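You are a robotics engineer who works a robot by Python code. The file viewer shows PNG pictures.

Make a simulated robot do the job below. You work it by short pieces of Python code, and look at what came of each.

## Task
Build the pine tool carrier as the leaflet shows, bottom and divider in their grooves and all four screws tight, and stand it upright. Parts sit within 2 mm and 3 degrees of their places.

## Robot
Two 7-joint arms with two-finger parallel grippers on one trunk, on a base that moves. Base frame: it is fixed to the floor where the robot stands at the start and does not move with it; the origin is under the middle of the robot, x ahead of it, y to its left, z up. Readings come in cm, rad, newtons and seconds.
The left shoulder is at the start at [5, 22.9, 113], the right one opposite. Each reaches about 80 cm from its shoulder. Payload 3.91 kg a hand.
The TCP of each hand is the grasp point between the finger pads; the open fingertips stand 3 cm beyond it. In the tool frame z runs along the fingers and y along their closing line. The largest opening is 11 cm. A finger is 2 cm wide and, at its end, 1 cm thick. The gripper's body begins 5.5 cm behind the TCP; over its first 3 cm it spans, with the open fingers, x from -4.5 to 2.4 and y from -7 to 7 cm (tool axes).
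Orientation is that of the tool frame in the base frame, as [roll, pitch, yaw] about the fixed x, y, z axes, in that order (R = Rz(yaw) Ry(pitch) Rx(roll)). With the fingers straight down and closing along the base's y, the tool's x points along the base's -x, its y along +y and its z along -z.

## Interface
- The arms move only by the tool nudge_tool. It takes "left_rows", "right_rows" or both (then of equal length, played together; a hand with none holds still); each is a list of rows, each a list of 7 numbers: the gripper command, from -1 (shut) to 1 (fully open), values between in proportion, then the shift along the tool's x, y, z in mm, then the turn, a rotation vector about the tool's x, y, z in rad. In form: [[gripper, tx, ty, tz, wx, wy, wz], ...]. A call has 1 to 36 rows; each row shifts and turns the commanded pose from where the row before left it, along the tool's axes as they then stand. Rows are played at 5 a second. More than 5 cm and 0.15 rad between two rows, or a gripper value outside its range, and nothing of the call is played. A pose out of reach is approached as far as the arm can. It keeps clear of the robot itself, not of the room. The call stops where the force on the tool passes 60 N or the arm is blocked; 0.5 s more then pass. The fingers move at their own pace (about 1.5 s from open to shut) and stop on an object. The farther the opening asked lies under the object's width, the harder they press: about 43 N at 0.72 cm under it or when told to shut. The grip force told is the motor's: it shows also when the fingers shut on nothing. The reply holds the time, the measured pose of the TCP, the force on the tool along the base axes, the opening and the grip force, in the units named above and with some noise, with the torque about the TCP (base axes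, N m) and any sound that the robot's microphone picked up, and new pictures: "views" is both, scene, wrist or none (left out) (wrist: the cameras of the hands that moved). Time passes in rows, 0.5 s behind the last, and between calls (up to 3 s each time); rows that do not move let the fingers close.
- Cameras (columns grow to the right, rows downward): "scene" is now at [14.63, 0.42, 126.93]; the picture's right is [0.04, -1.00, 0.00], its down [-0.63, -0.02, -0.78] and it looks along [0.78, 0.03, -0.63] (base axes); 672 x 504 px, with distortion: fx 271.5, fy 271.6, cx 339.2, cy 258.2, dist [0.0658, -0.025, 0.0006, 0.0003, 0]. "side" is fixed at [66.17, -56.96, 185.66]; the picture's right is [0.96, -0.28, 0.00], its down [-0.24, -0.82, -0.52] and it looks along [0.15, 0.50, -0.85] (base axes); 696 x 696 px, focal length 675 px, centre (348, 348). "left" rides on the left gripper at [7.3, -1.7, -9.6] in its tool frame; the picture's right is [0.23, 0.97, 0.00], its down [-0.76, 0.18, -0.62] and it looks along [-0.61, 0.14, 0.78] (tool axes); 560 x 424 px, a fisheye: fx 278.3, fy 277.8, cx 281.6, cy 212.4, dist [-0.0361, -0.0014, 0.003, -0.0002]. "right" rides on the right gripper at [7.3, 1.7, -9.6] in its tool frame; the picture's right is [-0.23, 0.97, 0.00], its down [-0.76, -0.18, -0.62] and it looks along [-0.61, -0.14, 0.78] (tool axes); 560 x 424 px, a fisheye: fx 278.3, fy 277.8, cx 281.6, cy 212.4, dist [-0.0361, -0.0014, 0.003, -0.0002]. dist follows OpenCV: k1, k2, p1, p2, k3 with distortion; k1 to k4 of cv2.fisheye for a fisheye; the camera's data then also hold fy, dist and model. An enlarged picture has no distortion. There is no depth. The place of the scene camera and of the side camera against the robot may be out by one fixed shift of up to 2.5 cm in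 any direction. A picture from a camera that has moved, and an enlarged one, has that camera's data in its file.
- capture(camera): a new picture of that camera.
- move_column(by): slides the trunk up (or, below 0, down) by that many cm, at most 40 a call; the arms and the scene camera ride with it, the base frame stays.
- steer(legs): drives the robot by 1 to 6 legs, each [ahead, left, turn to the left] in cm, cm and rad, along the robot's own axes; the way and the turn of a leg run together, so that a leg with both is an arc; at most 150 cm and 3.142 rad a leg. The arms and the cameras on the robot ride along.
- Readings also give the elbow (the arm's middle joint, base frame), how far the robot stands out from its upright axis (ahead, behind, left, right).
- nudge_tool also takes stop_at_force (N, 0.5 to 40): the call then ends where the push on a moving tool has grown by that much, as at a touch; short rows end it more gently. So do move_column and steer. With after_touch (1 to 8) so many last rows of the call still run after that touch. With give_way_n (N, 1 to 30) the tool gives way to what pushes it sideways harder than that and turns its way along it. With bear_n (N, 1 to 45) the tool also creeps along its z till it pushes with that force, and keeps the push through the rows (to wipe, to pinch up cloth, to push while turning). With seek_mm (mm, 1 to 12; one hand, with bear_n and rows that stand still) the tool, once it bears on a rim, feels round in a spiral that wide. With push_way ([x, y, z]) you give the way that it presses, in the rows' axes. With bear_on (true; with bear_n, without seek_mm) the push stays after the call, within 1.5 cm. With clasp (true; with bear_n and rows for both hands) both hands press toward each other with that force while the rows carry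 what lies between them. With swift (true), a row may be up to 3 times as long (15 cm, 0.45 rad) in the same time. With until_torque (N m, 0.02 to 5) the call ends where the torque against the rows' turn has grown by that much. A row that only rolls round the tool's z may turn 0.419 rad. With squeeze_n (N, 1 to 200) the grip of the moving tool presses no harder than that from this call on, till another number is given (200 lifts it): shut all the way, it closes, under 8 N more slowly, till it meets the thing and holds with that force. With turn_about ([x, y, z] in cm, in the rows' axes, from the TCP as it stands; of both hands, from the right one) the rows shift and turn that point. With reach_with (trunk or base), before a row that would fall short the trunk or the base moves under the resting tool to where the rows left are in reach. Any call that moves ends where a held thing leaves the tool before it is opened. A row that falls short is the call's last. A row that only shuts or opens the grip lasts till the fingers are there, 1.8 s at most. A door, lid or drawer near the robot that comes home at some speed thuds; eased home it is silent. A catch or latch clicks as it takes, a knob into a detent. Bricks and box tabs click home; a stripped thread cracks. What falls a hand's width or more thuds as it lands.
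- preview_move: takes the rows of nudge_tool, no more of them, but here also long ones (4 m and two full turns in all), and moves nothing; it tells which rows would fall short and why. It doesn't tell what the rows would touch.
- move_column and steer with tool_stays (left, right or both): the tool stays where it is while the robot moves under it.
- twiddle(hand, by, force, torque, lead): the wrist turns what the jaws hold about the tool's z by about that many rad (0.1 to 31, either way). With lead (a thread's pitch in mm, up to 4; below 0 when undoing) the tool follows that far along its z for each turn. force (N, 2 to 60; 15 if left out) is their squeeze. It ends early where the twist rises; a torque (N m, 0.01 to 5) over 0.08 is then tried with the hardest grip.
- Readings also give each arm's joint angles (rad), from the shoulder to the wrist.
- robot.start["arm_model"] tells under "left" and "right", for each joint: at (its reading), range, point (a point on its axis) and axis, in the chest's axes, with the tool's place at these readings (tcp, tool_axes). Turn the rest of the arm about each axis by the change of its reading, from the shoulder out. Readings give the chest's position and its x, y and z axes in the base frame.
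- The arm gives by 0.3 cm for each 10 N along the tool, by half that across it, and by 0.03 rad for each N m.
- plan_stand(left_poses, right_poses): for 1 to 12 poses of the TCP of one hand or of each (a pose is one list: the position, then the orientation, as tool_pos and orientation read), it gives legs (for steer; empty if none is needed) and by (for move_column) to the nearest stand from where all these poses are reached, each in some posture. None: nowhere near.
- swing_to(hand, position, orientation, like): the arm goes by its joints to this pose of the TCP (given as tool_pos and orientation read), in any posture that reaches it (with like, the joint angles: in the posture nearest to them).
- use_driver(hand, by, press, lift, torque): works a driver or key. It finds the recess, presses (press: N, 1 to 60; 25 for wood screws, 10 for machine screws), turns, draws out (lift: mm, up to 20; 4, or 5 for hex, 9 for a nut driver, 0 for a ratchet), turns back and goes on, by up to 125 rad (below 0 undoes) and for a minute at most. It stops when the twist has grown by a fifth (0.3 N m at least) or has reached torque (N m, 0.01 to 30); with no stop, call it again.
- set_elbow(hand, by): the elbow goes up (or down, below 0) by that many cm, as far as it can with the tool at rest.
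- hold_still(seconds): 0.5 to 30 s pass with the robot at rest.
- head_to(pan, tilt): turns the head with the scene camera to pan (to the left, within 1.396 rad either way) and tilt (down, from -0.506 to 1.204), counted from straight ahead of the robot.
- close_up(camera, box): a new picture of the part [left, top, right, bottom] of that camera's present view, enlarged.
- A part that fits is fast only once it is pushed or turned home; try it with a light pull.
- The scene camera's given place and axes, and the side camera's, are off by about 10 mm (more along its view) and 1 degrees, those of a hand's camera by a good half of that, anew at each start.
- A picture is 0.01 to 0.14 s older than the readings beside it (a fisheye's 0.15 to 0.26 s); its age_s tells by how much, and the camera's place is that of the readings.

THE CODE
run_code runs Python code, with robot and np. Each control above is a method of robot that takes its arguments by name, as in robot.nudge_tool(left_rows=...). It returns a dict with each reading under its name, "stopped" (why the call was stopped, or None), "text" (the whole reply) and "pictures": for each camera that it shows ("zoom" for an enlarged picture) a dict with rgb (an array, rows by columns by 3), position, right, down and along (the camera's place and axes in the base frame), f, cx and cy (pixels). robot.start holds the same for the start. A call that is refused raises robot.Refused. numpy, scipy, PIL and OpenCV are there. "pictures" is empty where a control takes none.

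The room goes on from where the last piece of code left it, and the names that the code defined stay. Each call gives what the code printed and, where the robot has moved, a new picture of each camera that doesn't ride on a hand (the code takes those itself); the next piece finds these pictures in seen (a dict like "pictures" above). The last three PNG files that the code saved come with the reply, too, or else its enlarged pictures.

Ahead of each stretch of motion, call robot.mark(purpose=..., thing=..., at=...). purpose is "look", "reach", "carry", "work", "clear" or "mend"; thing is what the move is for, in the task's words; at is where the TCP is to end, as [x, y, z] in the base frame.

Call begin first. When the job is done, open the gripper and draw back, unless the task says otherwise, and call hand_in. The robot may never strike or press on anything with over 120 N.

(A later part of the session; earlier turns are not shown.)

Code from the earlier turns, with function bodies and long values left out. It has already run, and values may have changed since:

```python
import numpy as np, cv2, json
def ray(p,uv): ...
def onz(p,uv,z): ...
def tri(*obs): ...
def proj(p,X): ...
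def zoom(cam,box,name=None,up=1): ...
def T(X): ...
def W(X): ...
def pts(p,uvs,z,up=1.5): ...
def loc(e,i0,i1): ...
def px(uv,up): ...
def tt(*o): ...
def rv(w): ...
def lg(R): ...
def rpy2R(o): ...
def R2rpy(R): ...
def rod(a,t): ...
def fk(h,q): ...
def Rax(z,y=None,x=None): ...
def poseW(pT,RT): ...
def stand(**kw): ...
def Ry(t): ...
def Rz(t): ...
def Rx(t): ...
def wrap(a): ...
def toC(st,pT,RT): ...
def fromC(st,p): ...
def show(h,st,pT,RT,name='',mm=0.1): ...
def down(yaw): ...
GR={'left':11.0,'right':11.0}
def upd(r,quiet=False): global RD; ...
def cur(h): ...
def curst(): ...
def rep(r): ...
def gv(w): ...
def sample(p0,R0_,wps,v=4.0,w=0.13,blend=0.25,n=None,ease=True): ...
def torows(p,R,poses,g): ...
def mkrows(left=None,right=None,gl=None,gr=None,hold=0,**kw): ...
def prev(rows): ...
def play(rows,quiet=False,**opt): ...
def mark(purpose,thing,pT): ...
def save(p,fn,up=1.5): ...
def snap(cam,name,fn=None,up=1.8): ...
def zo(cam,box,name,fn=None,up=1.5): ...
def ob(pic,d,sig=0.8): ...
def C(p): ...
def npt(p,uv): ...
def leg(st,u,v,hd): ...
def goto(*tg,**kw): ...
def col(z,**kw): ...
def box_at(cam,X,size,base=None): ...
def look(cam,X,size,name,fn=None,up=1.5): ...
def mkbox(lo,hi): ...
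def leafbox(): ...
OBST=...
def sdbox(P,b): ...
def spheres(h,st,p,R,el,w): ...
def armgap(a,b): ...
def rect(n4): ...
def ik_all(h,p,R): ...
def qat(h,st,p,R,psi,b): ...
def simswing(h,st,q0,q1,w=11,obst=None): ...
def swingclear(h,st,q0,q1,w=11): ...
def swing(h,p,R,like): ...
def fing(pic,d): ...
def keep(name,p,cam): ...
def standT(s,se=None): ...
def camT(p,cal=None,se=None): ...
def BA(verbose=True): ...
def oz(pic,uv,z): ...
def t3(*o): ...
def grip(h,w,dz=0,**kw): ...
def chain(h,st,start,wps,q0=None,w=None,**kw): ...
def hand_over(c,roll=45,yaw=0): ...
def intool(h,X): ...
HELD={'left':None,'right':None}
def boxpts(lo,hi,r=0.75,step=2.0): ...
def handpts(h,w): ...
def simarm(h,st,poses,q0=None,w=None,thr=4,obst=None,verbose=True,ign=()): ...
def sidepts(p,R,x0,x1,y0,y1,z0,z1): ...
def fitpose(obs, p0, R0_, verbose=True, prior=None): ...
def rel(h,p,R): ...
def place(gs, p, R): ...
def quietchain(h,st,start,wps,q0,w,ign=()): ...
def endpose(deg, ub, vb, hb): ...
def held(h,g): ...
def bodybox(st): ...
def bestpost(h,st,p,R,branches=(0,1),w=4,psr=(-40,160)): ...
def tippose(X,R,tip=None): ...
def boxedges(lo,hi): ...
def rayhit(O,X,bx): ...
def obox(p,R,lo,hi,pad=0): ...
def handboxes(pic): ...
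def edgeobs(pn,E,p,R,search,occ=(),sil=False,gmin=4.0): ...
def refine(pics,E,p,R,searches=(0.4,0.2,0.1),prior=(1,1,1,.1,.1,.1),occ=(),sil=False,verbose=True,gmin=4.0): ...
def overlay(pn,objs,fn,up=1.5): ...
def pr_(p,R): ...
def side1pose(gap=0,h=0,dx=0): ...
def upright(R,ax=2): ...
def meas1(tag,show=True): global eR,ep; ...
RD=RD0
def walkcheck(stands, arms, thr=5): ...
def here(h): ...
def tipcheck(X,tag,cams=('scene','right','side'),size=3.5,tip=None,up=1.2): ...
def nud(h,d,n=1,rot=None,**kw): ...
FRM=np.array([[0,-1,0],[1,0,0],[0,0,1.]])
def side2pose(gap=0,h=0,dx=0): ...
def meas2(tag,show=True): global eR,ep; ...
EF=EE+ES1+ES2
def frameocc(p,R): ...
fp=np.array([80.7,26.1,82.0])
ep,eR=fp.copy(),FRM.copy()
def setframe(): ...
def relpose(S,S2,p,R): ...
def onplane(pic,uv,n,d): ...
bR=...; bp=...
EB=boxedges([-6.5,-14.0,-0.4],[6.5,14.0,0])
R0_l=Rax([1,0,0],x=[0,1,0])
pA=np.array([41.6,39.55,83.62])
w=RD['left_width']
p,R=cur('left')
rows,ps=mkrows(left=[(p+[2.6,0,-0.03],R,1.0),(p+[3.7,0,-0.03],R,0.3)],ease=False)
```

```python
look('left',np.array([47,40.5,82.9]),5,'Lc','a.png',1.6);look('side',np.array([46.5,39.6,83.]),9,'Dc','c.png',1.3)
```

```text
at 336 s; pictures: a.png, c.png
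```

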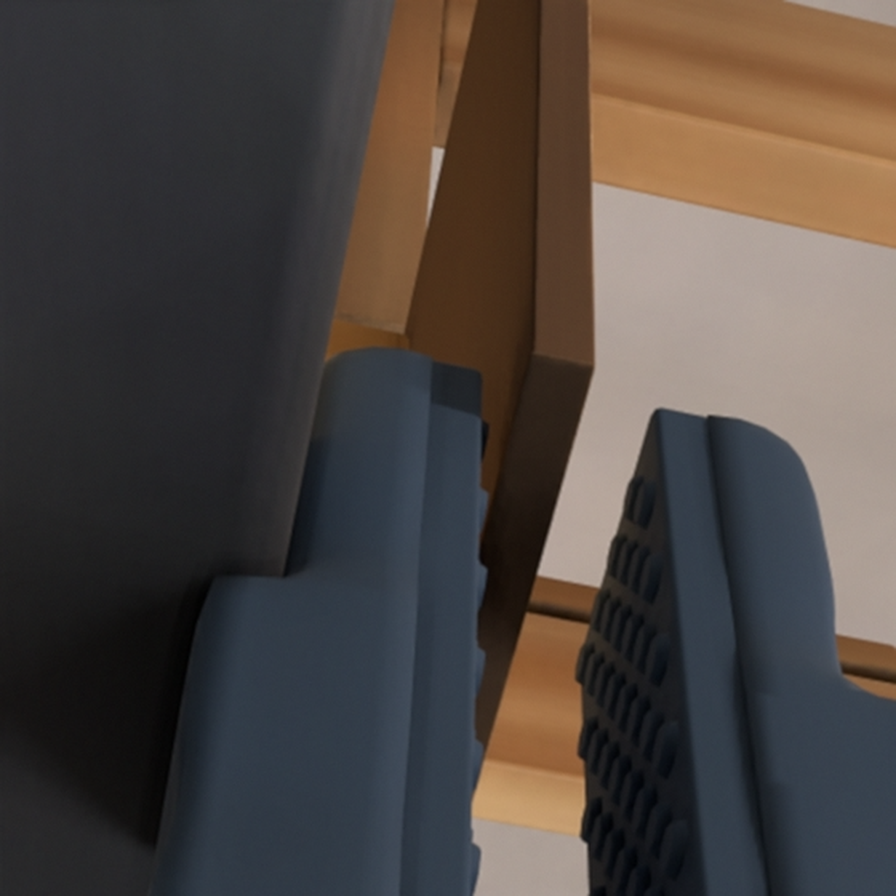

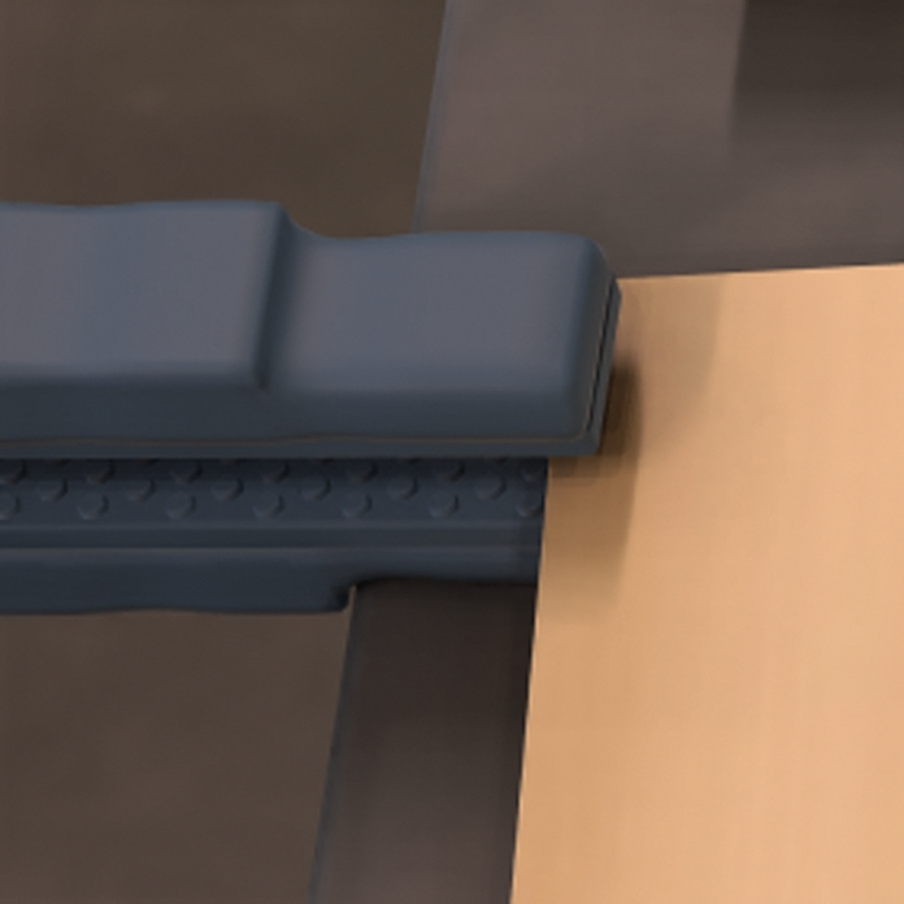

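```python
mark('work','bottom',cur('left')[0]+[-2.4,0,0])
G=gv(0.95)
r=robot.nudge_tool(left_rows=[[-1,0,-0.8,-0.3,0,0,0],[-1,0,0,0,0,0,0],[-1,0,0,0,0,0,0]]+[[-1,0,0,-x,0,0,0] for x in(3,6,7,5,3)]+[[-1,0,0,0,0,0,0]]);GR['left']=0;upd(r)
```

```text
t 338.6 stopped: None | stand [-12.4  22.  -16.7 120.8]
 L p[42.82 39.57 83.57] z[1.0, 0.003, -0.003] x[-0.003, 1.0, 0.0] w0.32 g42.9 F[ 0.03 -0.1   0.2 ] M[-0.01 -0.    0.04]
    q[ 0.76  0.88 -1.81  1.63 -0.86 -1.46  0.75] el[ 19.  60. 105.]
 R p[ 15.62 -15.9  112.17] z[0.292, 0.956, -0.004] x[0.956, -0.292, -0.004] w4.17 g43.0 F[ 0.04 -0.51 -3.1 ] M[-0.07  0.04  0.01]
    q[ 0.91  1.49 -1.14  1.78 -0.04  1.28 -0.22] el[-19. -32. 119.]
  > left joints allow a turn about the tool's z of: [4.014, -2.443]
at 339 s; pictures: scene, side
```

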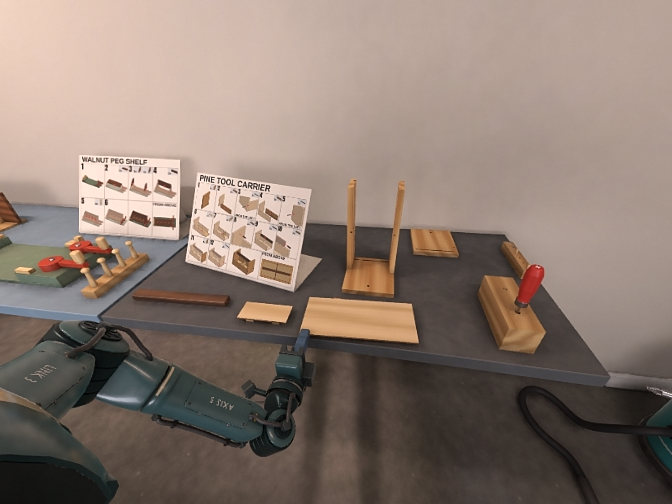

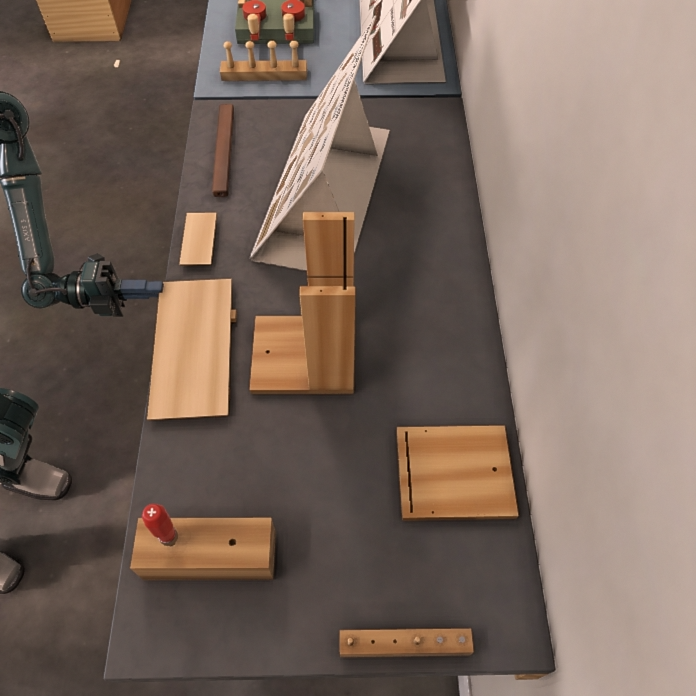

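```python
bp=bp+[-2.4,0,0]
SP=sidepts(bp,bR,-6.6,6.6,-14,14,-.4,0);look('scene',SP,3,'Sp');look('side',SP,3,'Dp')
bp,bR=refine(['Sp','Dp'],EB,bp,bR,searches=(0.4,0.15,0.08),prior=(1,1,.3,.02,.02,.1));pr_(bp,bR)
overlay('Sp',[(EB,bp,bR)],'a.png',1.6);p,R=cur('left');look('left',p+R[:,2]*3,6,'Lc','b.png',1.4);print(bp+bR@np.array([-6.5,14,0]))
```

```text
edge fit n {'Sp': 180, 'Dp': 259} med|e| mm 0.13 shift [0.03 0.08 0.16] rot [0.04 0.03 0.06]
[52.47 27.6  83.76] [[0.9982, -0.0602, 0.0026], [0.0602, 0.9982, -0.0006], [-0.0025, 0.0008, 1.0]]
[45.14 41.18 83.79]
at 339 s; pictures: a.png, b.png
```

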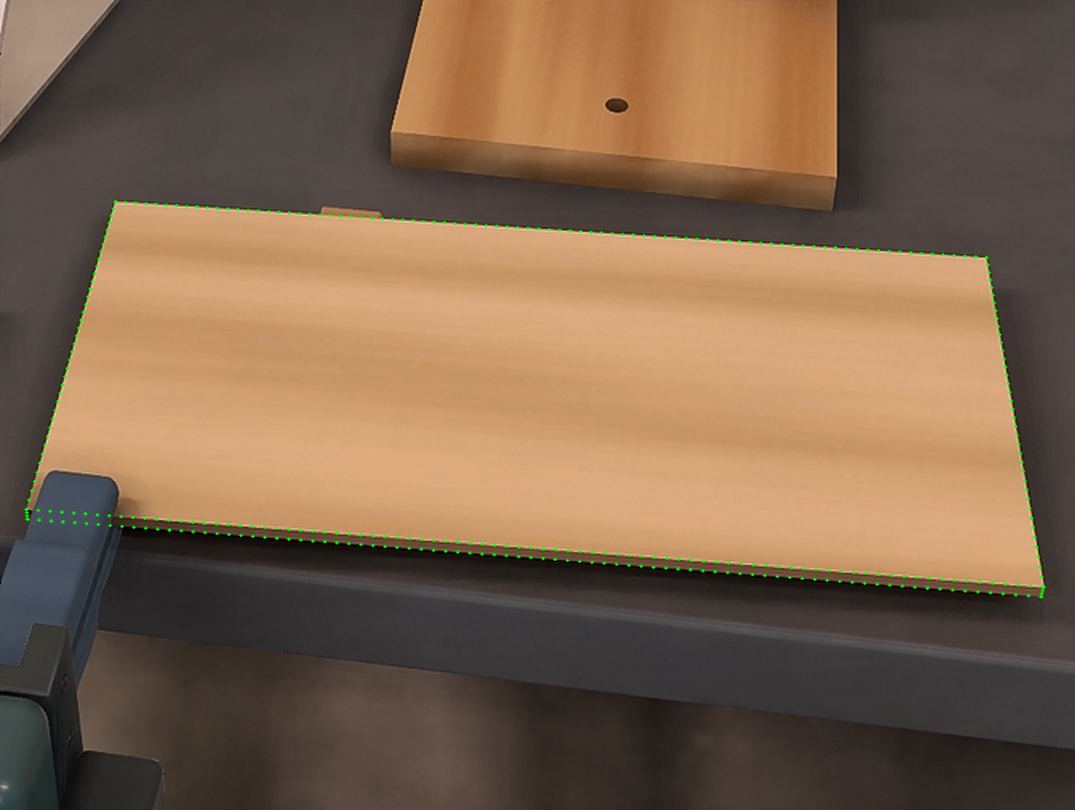

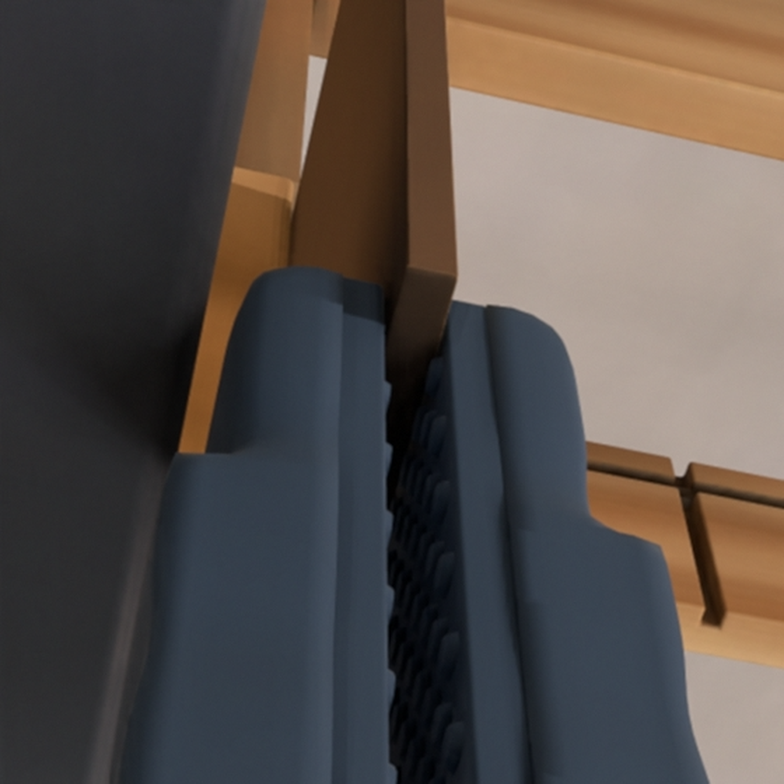

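```python
p,R=cur('left')
pB=np.array([44.9,39.8,p[2]]);RB=Rz(np.radians(-10))@R
rows,ps=mkrows(left=[(pB,RB,0.7)],gl=0.85,w=0.06,ease=False)
G=gv(0.85);z0=[0,0,0,0,0,0]
rows['left_rows']=[[G]+z0,[G]+z0]+rows['left_rows']+[[G]+z0,[-1]+z0]
mark('reach','bottom',pB)
play(rows)
```

```text
t 340.8 stopped: None | stand [-12.4  22.  -16.7 120.8]
 L p[44.89 39.79 83.34] z[0.985, -0.174, -0.002] x[0.174, 0.985, 0.0] w0.34 g42.7 F[ 0.32 -0.01  0.3 ] M[ 0.    0.   -0.01]
    q[ 0.8   0.93 -1.85  1.56 -1.   -1.26  0.89] el[ 19.  61. 106.]
 R p[ 15.61 -15.89 112.17] z[0.292, 0.956, -0.004] x[0.956, -0.292, -0.004] w4.17 g43.3 F[ 1.14  0.02 -3.5 ] M[-0.07 -0.01  0.01]
    q[ 0.91  1.49 -1.14  1.78 -0.04  1.28 -0.22] el[-19. -32. 119.]
  > left joints allow a turn about the tool's z of: [4.014, -2.094]
at 341 s; pictures: scene, side
```

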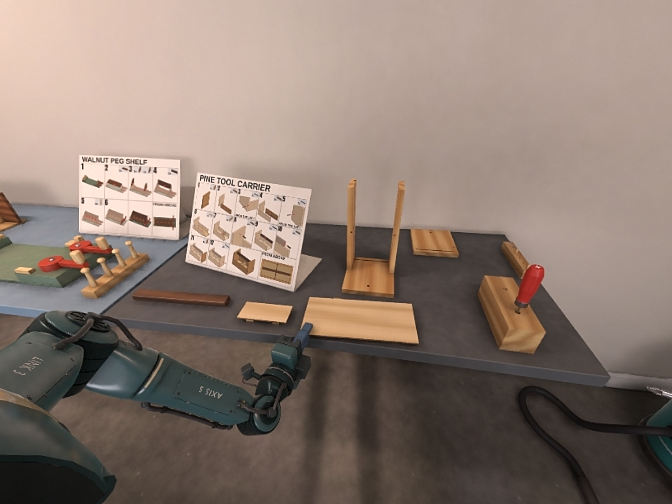

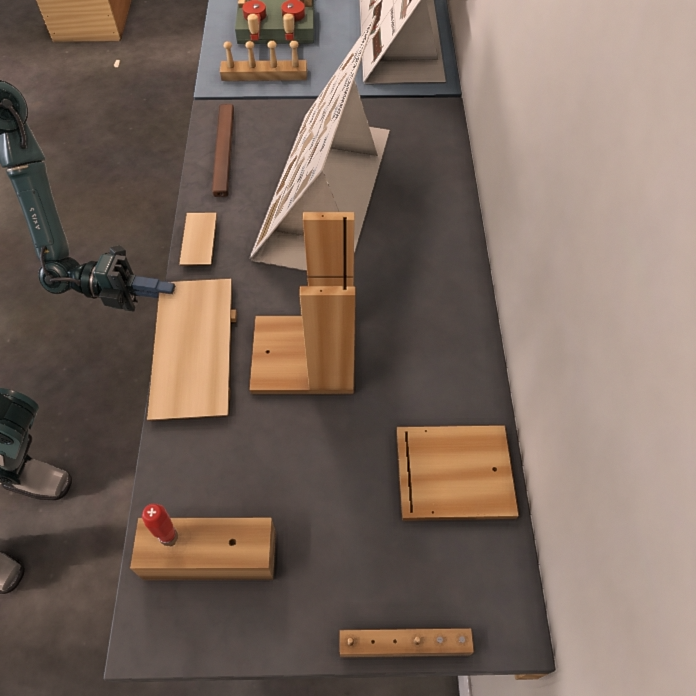

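```python
SP=sidepts(bp,bR,-6.6,6.6,-14,14,-.4,0);look('scene',SP,3,'Sp');look('side',SP,3,'Dp')
bp,bR=refine(['Sp','Dp'],EB,bp,bR,searches=(0.4,0.15,0.08),prior=(1,1,.3,.02,.02,.1));pr_(bp,bR)
gB=rel('left',bp,bR);pr_(*gB)
overlay('Dp',[(EB,bp,bR)],'a.png',1.2)
SP=sidepts(ep,eR,-7.5,7.5,0,17.5,0,28.5)
look('scene',SP,2,'Sf');look('side',SP,2,'Df')
ep,eR=refine(['Sf','Df'],EF,ep,eR,occ=frameocc(ep,eR),searches=(0.4,0.2,0.1,0.08));pr_(ep,eR);setframe()
look('scene',np.array([76.4,44,104]),25,'Sl','b.png',1.2);look('side',np.array([76.4,48,106]),25,'Dl','c.png',1.2)
```

```text
edge fit n {'Sp': 136, 'Dp': 234} med|e| mm 0.11 shift [ 0.04 -0.01  0.09] rot [0.   1.19 0.08]
[52.51 27.59 83.84] [[0.9978, -0.0616, 0.0233], [0.0617, 0.9981, -0.0006], [-0.0232, 0.0021, 0.9997]]
[-10.7    0.53   9.62] [[0.234, 0.9722, 0.0034], [-0.0211, 0.0016, 0.9998], [0.972, -0.234, 0.0209]]
edge fit n {'Sf': 266, 'Df': 211} med|e| mm 0.20 shift [-0.04 -0.01 -0.1 ] rot [ 0.09  0.61 -0.19]
[80.66 26.09 81.9 ] [[0.0033, -0.9999, 0.0106], [1.0, 0.0033, -0.0015], [0.0015, 0.0106, 0.9999]]
at 341 s; pictures: a.png, b.png, c.png
```

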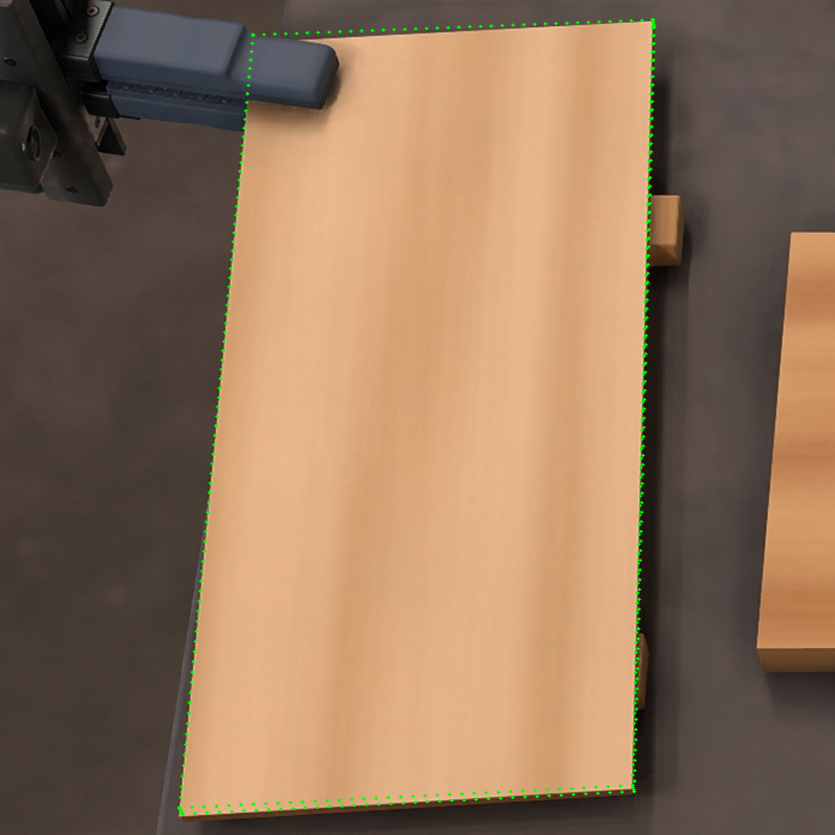

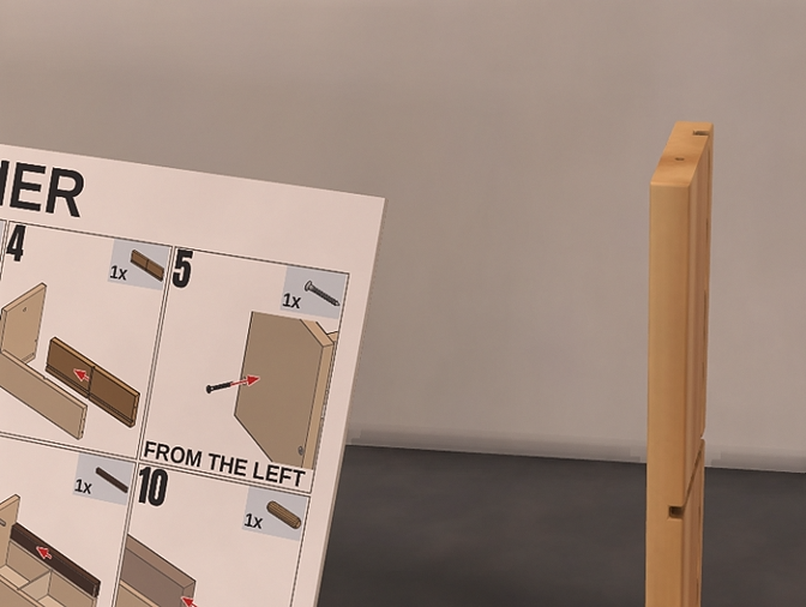

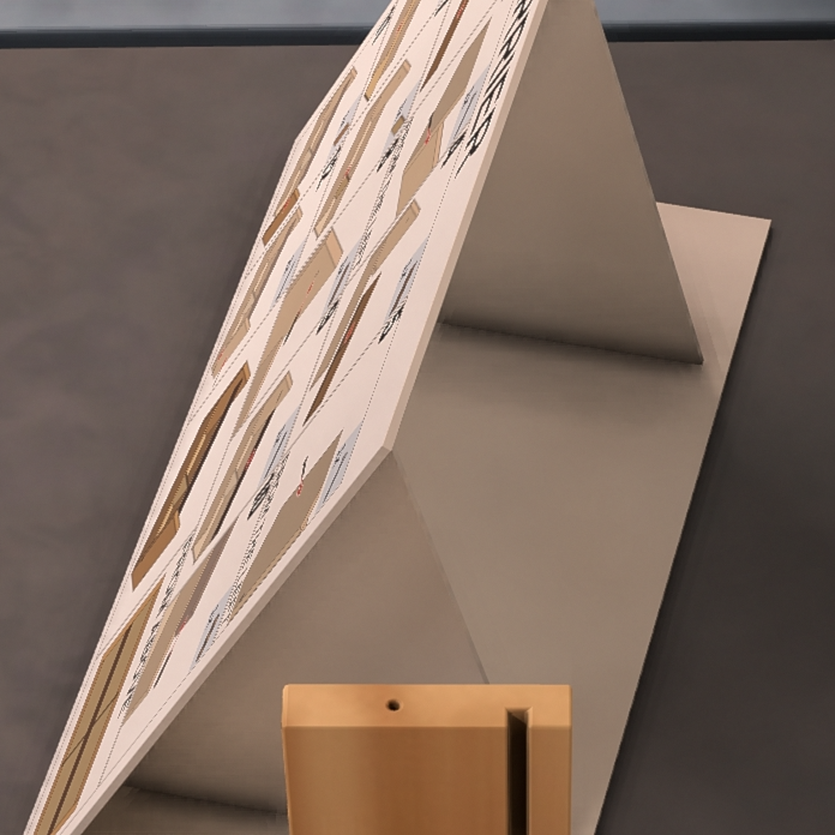

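```python
print(t3(('Sl',(384,198)),('Dl',(384,447))))
a_=np.arcsin(0.234);gB=(np.array([-10.7,0.2,9.6]),np.array([[np.sin(a_),np.cos(a_),0],[0,0,1],[np.cos(a_),-np.sin(a_),0]]))
ep,eR=refine(['Sf','Df'],EF,fp,FRM,occ=frameocc(fp,FRM),searches=(0.4,0.2,0.1,0.08),prior=(1,1,.05,.0005,.0005,.1));pr_(ep,eR);setframe()
BP=boxpts([-6.5,-14,-0.6],[6.5,14,0.2],r=0.4,step=2.5);HL=BP.copy();HL[:,:3]=gB[0]+BP[:,:3]@gB[1].T;HELD['left']=HL
OBST.pop('bottom');OBST['spacers']=mkbox([49.3,17.5,82],[59.8,35,83.2]);OBST['div']=mkbox([48,45.4,82],[54,58.6,83.6]);OBST['handle']=mkbox([51.5,64,82],[55.5,91,84.3])
def botpose(h): # h: height of the plate's lower edge over the sides' top
    return ep+eR@np.array([0,1.4+0.2,28.5+14+h]),eR@np.array([[-1,0,0],[0,0,1.],[0,1,0]])
print(np.linalg.det(botpose(0)[1]))
pin,Rin=place(gB,*botpose(2));print(pin,Rin)
st=curst();pl,Rl=cur('left')
for S in[(17,38,-15,121),(17,38,-15,126),(20,32,-15,126),(22,30,-5,126),(15,40,-30,126)]:
    print('==',S)
    pre=relpose(S,st[:3]+(S[3],),pin,Rin);pre=(pre[0]+[0,0,st[3]-S[3]],pre[1])
    o,e,q=chain('left',st,(pl,Rl),[(pl+[-1,0,8],Rl),pre])
    o,e,q=chain('left',S,(pin,Rin),[(pin+[0,0,-27.5],Rin)],q0=q,ign=[('side1','held'),('side2','held'),('end1','held'),('table','held')])
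    for b in(0,1): print('   best',bestpost('left',S,pin,Rin,branches=(b,)))
```

```text
(array([ 75.56,  44.16, 108.52]), [0.04, 0.04])
edge fit n {'Sf': 259, 'Df': 220} med|e| mm 0.23 shift [-0.04 -0.02 -0.01] rot [ 0.13 -0.01 -0.22]
[80.66 26.08 81.99] [[0.0039, -1.0, -0.0001], [1.0, 0.0039, -0.0023], [0.0023, -0.0001, 1.0]]
1.0
[ 79.28  32.78 139.15] [[-0.   -1.   -0.  ]
 [-0.24  0.   -0.97]
 [ 0.97 -0.   -0.24]]
== (17, 38, -15, 121)
left n 22 end q [ 2.26  0.45 -2.28  0.88 -2.79 -1.11  1.85] el [ 24.  48. 138.] psi 119 min margin 0.06 maxstep 0.35 {('table', 'finger'): (0.1, 0), ('table', 'held'): (1.7, 0), ('end1', 'held'): (3.8, 0), ('spacers', 'finger'): (3.9, 0), ('spacers', 'held'): (0.4, 0), ('div', 'held'): (3.8, 0)}
left n 10 end q [ 1.86  0.59 -2.3   1.21 -2.65 -0.85  1.23] el [ 57.  68. 127.] psi 121 min margin 0.07 maxstep 0.09 {('side2', 'finger'): (-0.0, 9), ('leaf', 'body'): (1.7, 9), ('leaf', 'wrist'): (2.0, 9), ('leaf', 'forearm'): (2.8, 9)}
   best (0.64, 50, 0, array([ 1.73,  0.46, -0.93,  0.88,  2.19, -1.26,  2.36]), 19.6)
   best (0.85, 70, 1, array([ 1.88,  0.53, -1.31,  0.88, -0.6 ,  1.16, -0.89]), 19.4)
== (17, 38, -15, 126)
left n 22 end q [ 2.22  0.52 -2.27  1.03 -2.8  -1.02  1.75] el [ 25.  49. 137.] psi 118 min margin 0.05 maxstep 0.30 {('table', 'finger'): (0.1, 0), ('table', 'held'): (1.7, 0), ('end1', 'held'): (3.8, 0), ('spacers', 'finger'): (3.9, 0), ('spacers', 'held'): (0.4, 0), ('div', 'held'): (3.8, 0)}
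left n 10 end q [ 1.74  0.58 -2.27  1.17 -2.63 -0.85  1.14] el [ 58.  67. 129.] psi 121 min margin 0.07 maxstep 0.09 {('side2', 'finger'): (-0.0, 9), ('leaf', 'body'): (1.7, 9), ('leaf', 'wrist'): (2.0, 9), ('leaf', 'forearm'): (2.8, 9)}
   best (0.65, 50, 0, array([ 1.58,  0.52, -0.88,  1.03,  2.15, -1.2 ,  2.35]), 20.5)
   best (0.97, 80, 1, array([ 1.86,  0.61, -1.49,  1.03, -0.44,  1.03, -1.01]), 20.3)
== (20, 32, -15, 126)
left n 22 end q [ 2.37  0.69 -2.38  1.26 -2.79 -1.02  1.71] el [ 22.  55. 138.] psi 112 min margin 0.06 maxstep 0.31 {('table', 'finger'): (0.1, 0), ('table', 'held'): (1.7, 0), ('end1', 'held'): (3.8, 0), ('spacers', 'finger'): (3.9, 0), ('spacers', 'held'): (0.4, 0), ('div', 'held'): (3.8, 0)}
left n 10 end q [ 1.85  0.76 -2.38  1.38 -2.63 -0.86  1.06] el [ 58.  67. 131.] psi 119 min margin 0.07 maxstep 0.09 {('side2', 'finger'): (-0.0, 9), ('leaf', 'body'): (1.7, 9), ('leaf', 'wrist'): (2.0, 9), ('leaf', 'forearm'): (2.8, 9)}
   best (0.59, 50, 0, array([ 1.56,  0.74, -0.92,  1.26,  2.27, -1.18,  2.39]), 22.2)
   best (0.96, 70, 1, array([ 1.82,  0.83, -1.39,  1.26, -0.51,  1.05, -0.93]), 22.4)
== (22, 30, -5, 126)
left n 22 end q [ 2.24  0.53 -2.22  1.15 -2.8  -1.08  1.72] el [ 25.  50. 137.] psi 118 min margin 0.06 maxstep 0.26 {('table', 'finger'): (0.2, 0), ('table', 'held'): (1.8, 0), ('end1', 'held'): (3.8, 0), ('spacers', 'finger'): (3.9, 0), ('spacers', 'held'): (0.5, 0), ('div', 'held'): (3.8, 0)}
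left n 10 end q [ 1.79  0.56 -2.31  1.28 -2.64 -0.92  1.09] el [ 57.  65. 130.] psi 124 min margin 0.06 maxstep 0.09 {('side2', 'finger'): (-0.0, 9), ('leaf', 'body'): (1.7, 9), ('leaf', 'wrist'): (2.0, 9), ('leaf', 'forearm'): (2.8, 9)}
   best (0.63, 50, 0, array([ 1.54,  0.5 , -0.83,  1.15,  2.2 , -1.27,  2.37]), 20.4)
   best (0.92, 80, 1, array([ 1.83,  0.62, -1.43,  1.15, -0.41,  1.09, -1.02]), 20.5)
== (15, 40, -30, 126)
left n 20 end q [ 2.47  0.8  -2.54  1.24 -2.82 -0.94  1.75] el [ 20.  59. 137.] psi 106 min margin 0.03 maxstep 0.49 {('table', 'finger'): (0.2, 0), ('table', 'held'): (1.8, 0), ('end1', 'held'): (3.8, 0), ('spacers', 'finger'): (3.9, 0), ('spacers', 'held'): (0.5, 0), ('div', 'held'): (3.8, 0)}
left n 10 end q [ 1.9   0.91 -2.45  1.36 -2.57 -0.79  1.04] el [ 59.  68. 131.] psi 115 min margin 0.03 maxstep 0.11 {('side2', 'finger'): (-0.0, 9), ('leaf', 'body'): (1.7, 9), ('leaf', 'wrist'): (2.0, 9), ('leaf', 'forearm'): (2.8, 9)}
   best (0.56, 50, 0, array([ 1.64,  0.94, -1.07,  1.24,  2.3 , -1.09,  2.39]), 23.8)
   best (0.99, 60, 1, array([ 1.8 ,  0.97, -1.34,  1.24, -0.66,  1.02, -0.84]), 23.8)
at 341 s; pictures: none, as the robot has not moved
```

```python
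S10=(18,36,-15,st[3])
pin,Rin=place(gB,*botpose(4))
pre=relpose(S10,st,pin,Rin)
lift=(pl+[-1.5,0,7],Rl)
o,e,q0=chain('left',st,(pl,Rl),[lift])
b=bestpost('left',S10,pin,Rin,branches=(1,));print(b);q1=qat('left',S10,pin,Rin,75,1);print(q1)
print(swingclear('left',st,q0,q1,w=0.4))
Rs=spheres('right',st,*cur('right'),T(RD['right_elbow']),4.2)
for t in np.linspace(0,1,9):
    q=q0+(q1-q0)*t;p,R,A,P=fk('left',q);p=fromC(st,p);R=Rz(np.radians(st[2]))@R;S_,rad,kind=spheres('left',st,p,R,fromC(st,P[3]),.4)
    print(np.round(p),np.round(R[:,2],1),np.round(R[:,0],1),'held zmin %.1f'%S_[kind==6,2].min(),'self %.1f'%(sdbox(S_[kind!=5],bodybox(st))-rad[kind!=5]).min(),'R %.1f'%(np.linalg.norm(S_[:,None]-Rs[0][None],axis=2)-rad[:,None]-Rs[1][None]).min())
walkcheck([st,S10],{'left':(st,*pre,fromC(st,fk('left',q1)[3][3]),0.4),'right':here('right')})
o,e,q=chain('left',S10,(pin,Rin),[(pin+[0,0,-29.3],Rin)],q0=q1,ign=[('side1','held'),('side2','held'),('end1','held'),('table','held')])
```

```text
left n 3 end q [ 0.85  1.1  -1.79  1.85 -0.95 -1.25  0.72] el [ 18.  65. 110.] psi 101 min margin 0.66 maxstep 0.16 {('table', 'finger'): (1.1, 0), ('table', 'held'): (2.6, 0), ('spacers', 'held'): (1.4, 0), ('div', 'held'): (3.9, 0)}
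(0.86, 80, 1, array([ 2.03,  0.58, -1.57,  0.9 , -0.36,  1.15, -0.95]), 18.9)
[ 1.99  0.58 -1.47  0.9  -0.45  1.16 -0.91]
(np.float64(1.8322711464514208), np.float64(90.34037084007271), np.float64(68.03728693366006))
[43. 40. 90.] [ 1.  -0.2 -0. ] [ 0.2  1.  -0. ] held zmin 90.3 self 13.4 R 33.8
[49. 35. 93.] [ 0.9 -0.3 -0.1] [0.3 0.9 0.2] held zmin 87.2 self 19.1 R 33.8
[55. 31. 96.] [ 0.9 -0.5 -0.1] [0.5 0.8 0.4] held zmin 86.2 self 21.7 R 33.8
[ 58.  27. 102.] [ 0.8 -0.6 -0.1] [0.6 0.6 0.5] held zmin 87.4 self 22.8 R 33.8
[ 60.  23. 109.] [ 0.7 -0.7 -0.2] [0.6 0.4 0.7] held zmin 90.6 self 22.8 R 33.8
[ 60.  20. 116.] [ 0.5 -0.8 -0.2] [0.6 0.2 0.8] held zmin 95.3 self 22.4 R 33.6
[ 58.  18. 125.] [ 0.4 -0.9 -0.2] [0.5 0.  0.9] held zmin 101.1 self 21.7 R 31.6
[ 54.  17. 133.] [ 0.2 -1.  -0.2] [ 0.3 -0.2  1. ] held zmin 107.7 self 20.7 R 30.2
[ 49.  17. 141.] [-0.  -1.  -0.2] [-0.  -0.2  1. ] held zmin 114.9 self 19.2 R 27.4
walk {'hip umax': (36.3, 11), ('left', 'side1'): (4.0, 'held', 9), ('left', 'side2'): (4.0, 'held', 11)}
left n 10 end q [ 1.49  0.79 -1.58  1.29 -0.29  0.81 -1.46] el [ 57.  71. 119.] psi 87 min margin 0.86 maxstep 0.10 {('side2', 'finger'): (0.2, 9), ('leaf', 'body'): (1.9, 9), ('leaf', 'wrist'): (2.2, 9), ('leaf', 'forearm'): (3.0, 9)}
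at 341 s; pictures: none, as the robot has not moved
```

```python
from scipy.spatial.transform import Slerp
def mixR(Ra,Rb,t): return Ra@rv(lg(Ra.T@Rb)*t)
for d,t in(([-3,-3,17],0.15),([-2,-6,22],0.3),([-2,-8,26],0.35)):
    wl=[(pl+[-0.7,0,4],Rl,2.5),(pl+d,mixR(Rl,pre[1],t))]
    o,e,q0=chain('left',st,(pl,Rl),wl);print(swingclear('left',st,q0,q1,w=0.4))
```

```text
left n 8 end q [ 0.99  1.27 -1.78  2.09 -1.07 -1.1   0.47] el [ 16.  68. 114.] psi 98 min margin 0.43 maxstep 0.10 {('table', 'finger'): (-0.2, 0), ('table', 'held'): (1.4, 0), ('end1', 'held'): (3.7, 0), ('spacers', 'finger'): (3.9, 0), ('spacers', 'held'): (0.1, 0), ('div', 'held'): (3.8, 0)}
(np.float64(5.7793267584459995), np.float64(100.34118608427677), np.float64(57.321604284882206))
left n 10 end q [ 1.09  1.31 -1.72  2.07 -1.25 -0.85  0.41] el [ 16.  68. 116.] psi 95 min margin 0.44 maxstep 0.10 {('table', 'finger'): (-0.2, 0), ('table', 'held'): (1.4, 0), ('end1', 'held'): (3.7, 0), ('spacers', 'finger'): (3.9, 0), ('spacers', 'held'): (0.1, 0), ('div', 'held'): (3.8, 0)}
(np.float64(6.399190673875718), np.float64(105.34304986710853), np.float64(50.799854071921054))
left n 10 end q [ 1.1   1.33 -1.6   2.12 -1.22 -0.71  0.32] el [ 15.  68. 116.] psi 91 min margin 0.40 maxstep 0.11 {('table', 'finger'): (-0.1, 0), ('table', 'held'): (1.4, 0), ('end1', 'held'): (3.7, 0), ('spacers', 'finger'): (3.9, 0), ('spacers', 'held'): (0.2, 0), ('div', 'held'): (3.8, 0)}
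(np.float64(9.24170862965809), np.float64(109.3227211930623), np.float64(45.366205373577095))
at 341 s; pictures: none, as the robot has not moved
```

```python
pin,Rin=place(gB,*botpose(3));pre=relpose(S10,st,pin,Rin);q1=qat('left',S10,pin,Rin,75,1)
mark('carry','bottom',pin)
rows,ps=mkrows(left=wl);play(rows,quiet=True)
swing('left',*pre,q1)
```

```text
t 347.1 stopped: None | stand [-12.4  22.  -16.7 120.7]
 L p[ 48.75  17.03 140.1 ] z[-0.03, -0.972, -0.232] x[-0.006, -0.232, 0.973] w0.34 g43.2 F[-0.87  0.48 -1.8 ] M[ 0.1  -0.    0.01]
    q[ 2.    0.6  -1.54  0.94 -0.39  1.13 -0.94] el[ 27.  51. 132.]
 R p[ 15.61 -15.89 112.18] z[0.292, 0.956, -0.004] x[0.956, -0.292, -0.004] w4.17 g42.7 F[-0.39  0.62 -2.9 ] M[-0.06  0.04 -0.01]
    q[ 0.91  1.49 -1.14  1.78 -0.04  1.28 -0.22] el[-19. -32. 119.]
at 347 s; pictures: scene, side
```

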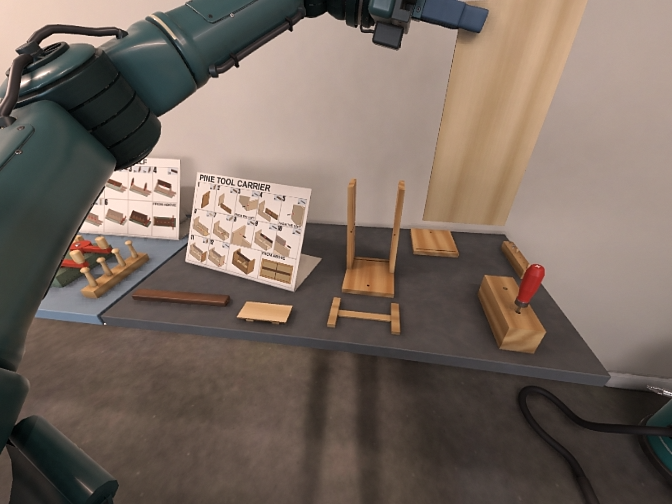

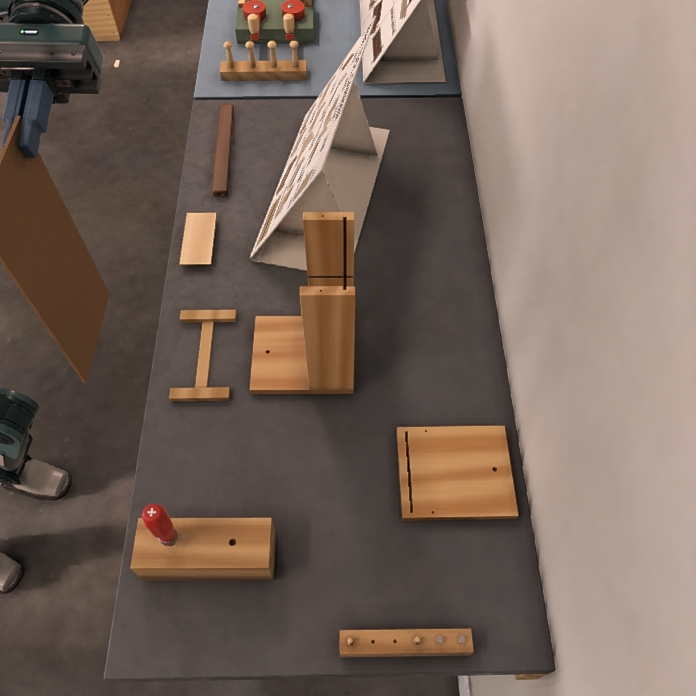

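```python
bp,bR=held('left',gB);print(bp+bR@np.array([0,-14,0]))
goto(S10[:3])
upd(robot.head_to(pan=0.15,tilt=0.5),quiet=True)
```

```text
[ 48.31  10.15 113.47]
t 350.0 stopped: None | stand [ 18.5  35.8 -14.8 120.6]
 L p[ 79.79  32.44 140.  ] z[-0.004, -0.972, -0.237] x[0.0, -0.237, 0.972] w0.34 g43.2 F[ 0.42  0.33 -1.3 ] M[ 0.05 -0.01  0.01]
    q[ 2.    0.59 -1.54  0.94 -0.39  1.13 -0.94] el[ 57.  65. 132.]
 R p[ 47.55  -1.3  112.08] z[0.267, 0.964, -0.004] x[0.964, -0.267, -0.004] w4.17 g42.5 F[ 0.07  0.12 -3.4 ] M[-0.05  0.03  0.02]
    q[ 0.91  1.49 -1.14  1.78 -0.04  1.28 -0.22] el[ 13. -18. 119.]
at 351 s; pictures: scene, side
```

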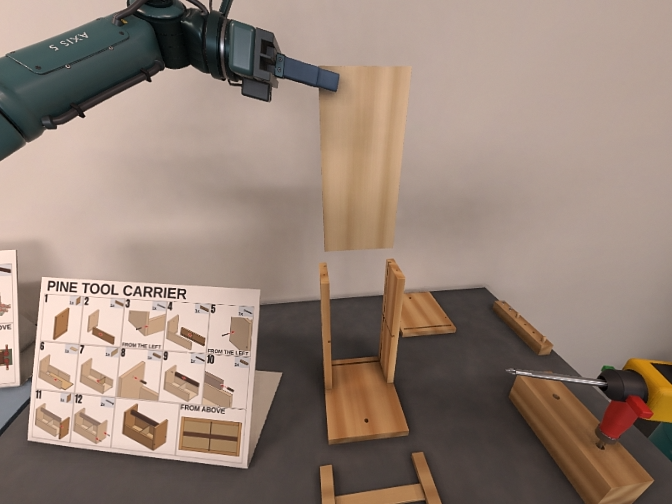

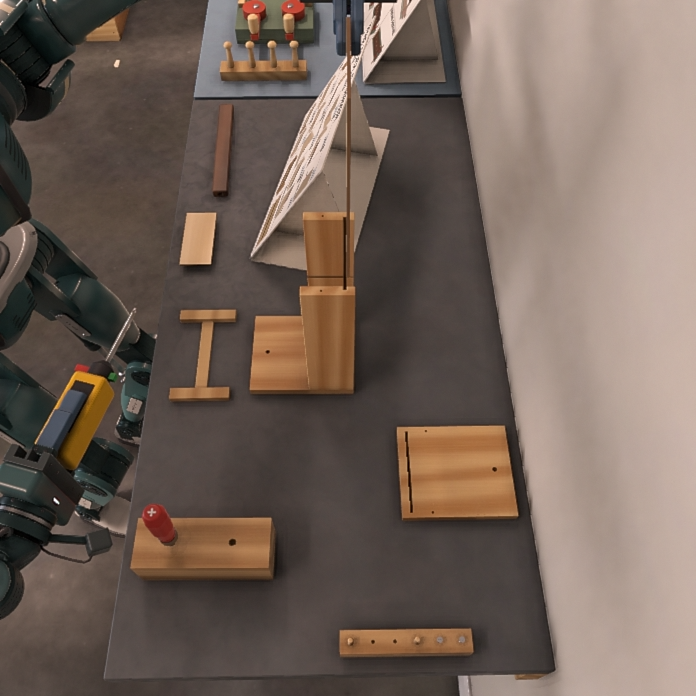

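```python
def measB(tag,fit=True):
    global ep,eR,gB
    bp,bR=held('left',gB)
    top=sidepts(ep,eR,-7.5,7.5,0,7.5,27,28.5)
    look('scene',np.vstack([sidepts(ep,eR,-7.5,7.5,0,17.5,0,28.5),sidepts(bp,bR,-6.5,6.5,-14,14,0,0)]),1,'S'+tag)
    look('side',np.vstack([top,sidepts(bp,bR,-6.5,6.5,-14,14,0,0)]),2,'D'+tag)
    low=sidepts(bp,bR,-6.5,6.5,-14,-13,0,0)
    look('scene',np.vstack([top,low]),1.5,'S'+tag+'b');look('side',np.vstack([top,low]),1.5,'D'+tag+'b')
    ps=['S'+tag,'D'+tag,'S'+tag+'b','D'+tag+'b']
    ep,eR=refine(ps,EF,ep,eR,occ=frameocc(ep,eR)+[obox(bp,bR,[-6.5,-14,-.4],[6.5,14,0],0.1)],searches=(0.4,0.2,0.1,0.08),prior=(1,1,.3,.002,.002,.1));pr_(ep,eR)
    bp,bR=refine(ps,EB,bp,bR,occ=frameocc(ep,eR),searches=(0.3,0.15,0.08),prior=(.3,.3,.3,.01,.01,.01));pr_(bp,bR)
    for x in(-6.5,6.5): print('corner in frame',eR.T@(bp+bR@np.array([x,-14,-.2])-ep),eR.T@(bp+bR@np.array([x,14,-.2])-ep))
    overlay(ps[2],[(EF,ep,eR),(EB,bp,bR)],'a.png',1.8);overlay(ps[3],[(EF,ep,eR),(EB,bp,bR)],'b.png',1.6);overlay(ps[1],[(EF,ep,eR),(EB,bp,bR)],'c.png',1.5)
    return bp,bR
bp,bR=measB('b1')
```

```text
edge fit n {'Sb1': 68, 'Db1': 54, 'Sb1b': 85, 'Db1b': 130} med|e| mm 0.20 shift [ 0.3  -0.12 -0.01] rot [-0.21 -0.38 -0.23]
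[80.97 25.96 81.98] [[0.0079, -0.9999, -0.0068], [1.0, 0.0079, 0.0013], [-0.0013, -0.0068, 1.0]]
edge fit n {'Sb1': 54, 'Db1': 6, 'Sb1b': 61, 'Db1b': 3} med|e| mm 0.04 shift [-0.01  0.16 -0.04] rot [-0.31 -0.9  -0.75]
[ 79.57  25.83 127.3 ] [[-0.0164, -0.0144, -0.9998], [-0.9999, 0.0029, 0.0164], [0.0027, 0.9999, -0.0145]]
corner in frame [ 6.27  0.73 31.32] [ 6.32  0.94 59.32]
corner in frame [-6.73  0.84 31.34] [-6.68  1.05 59.34]
at 351 s; pictures: a.png, b.png, c.png
```

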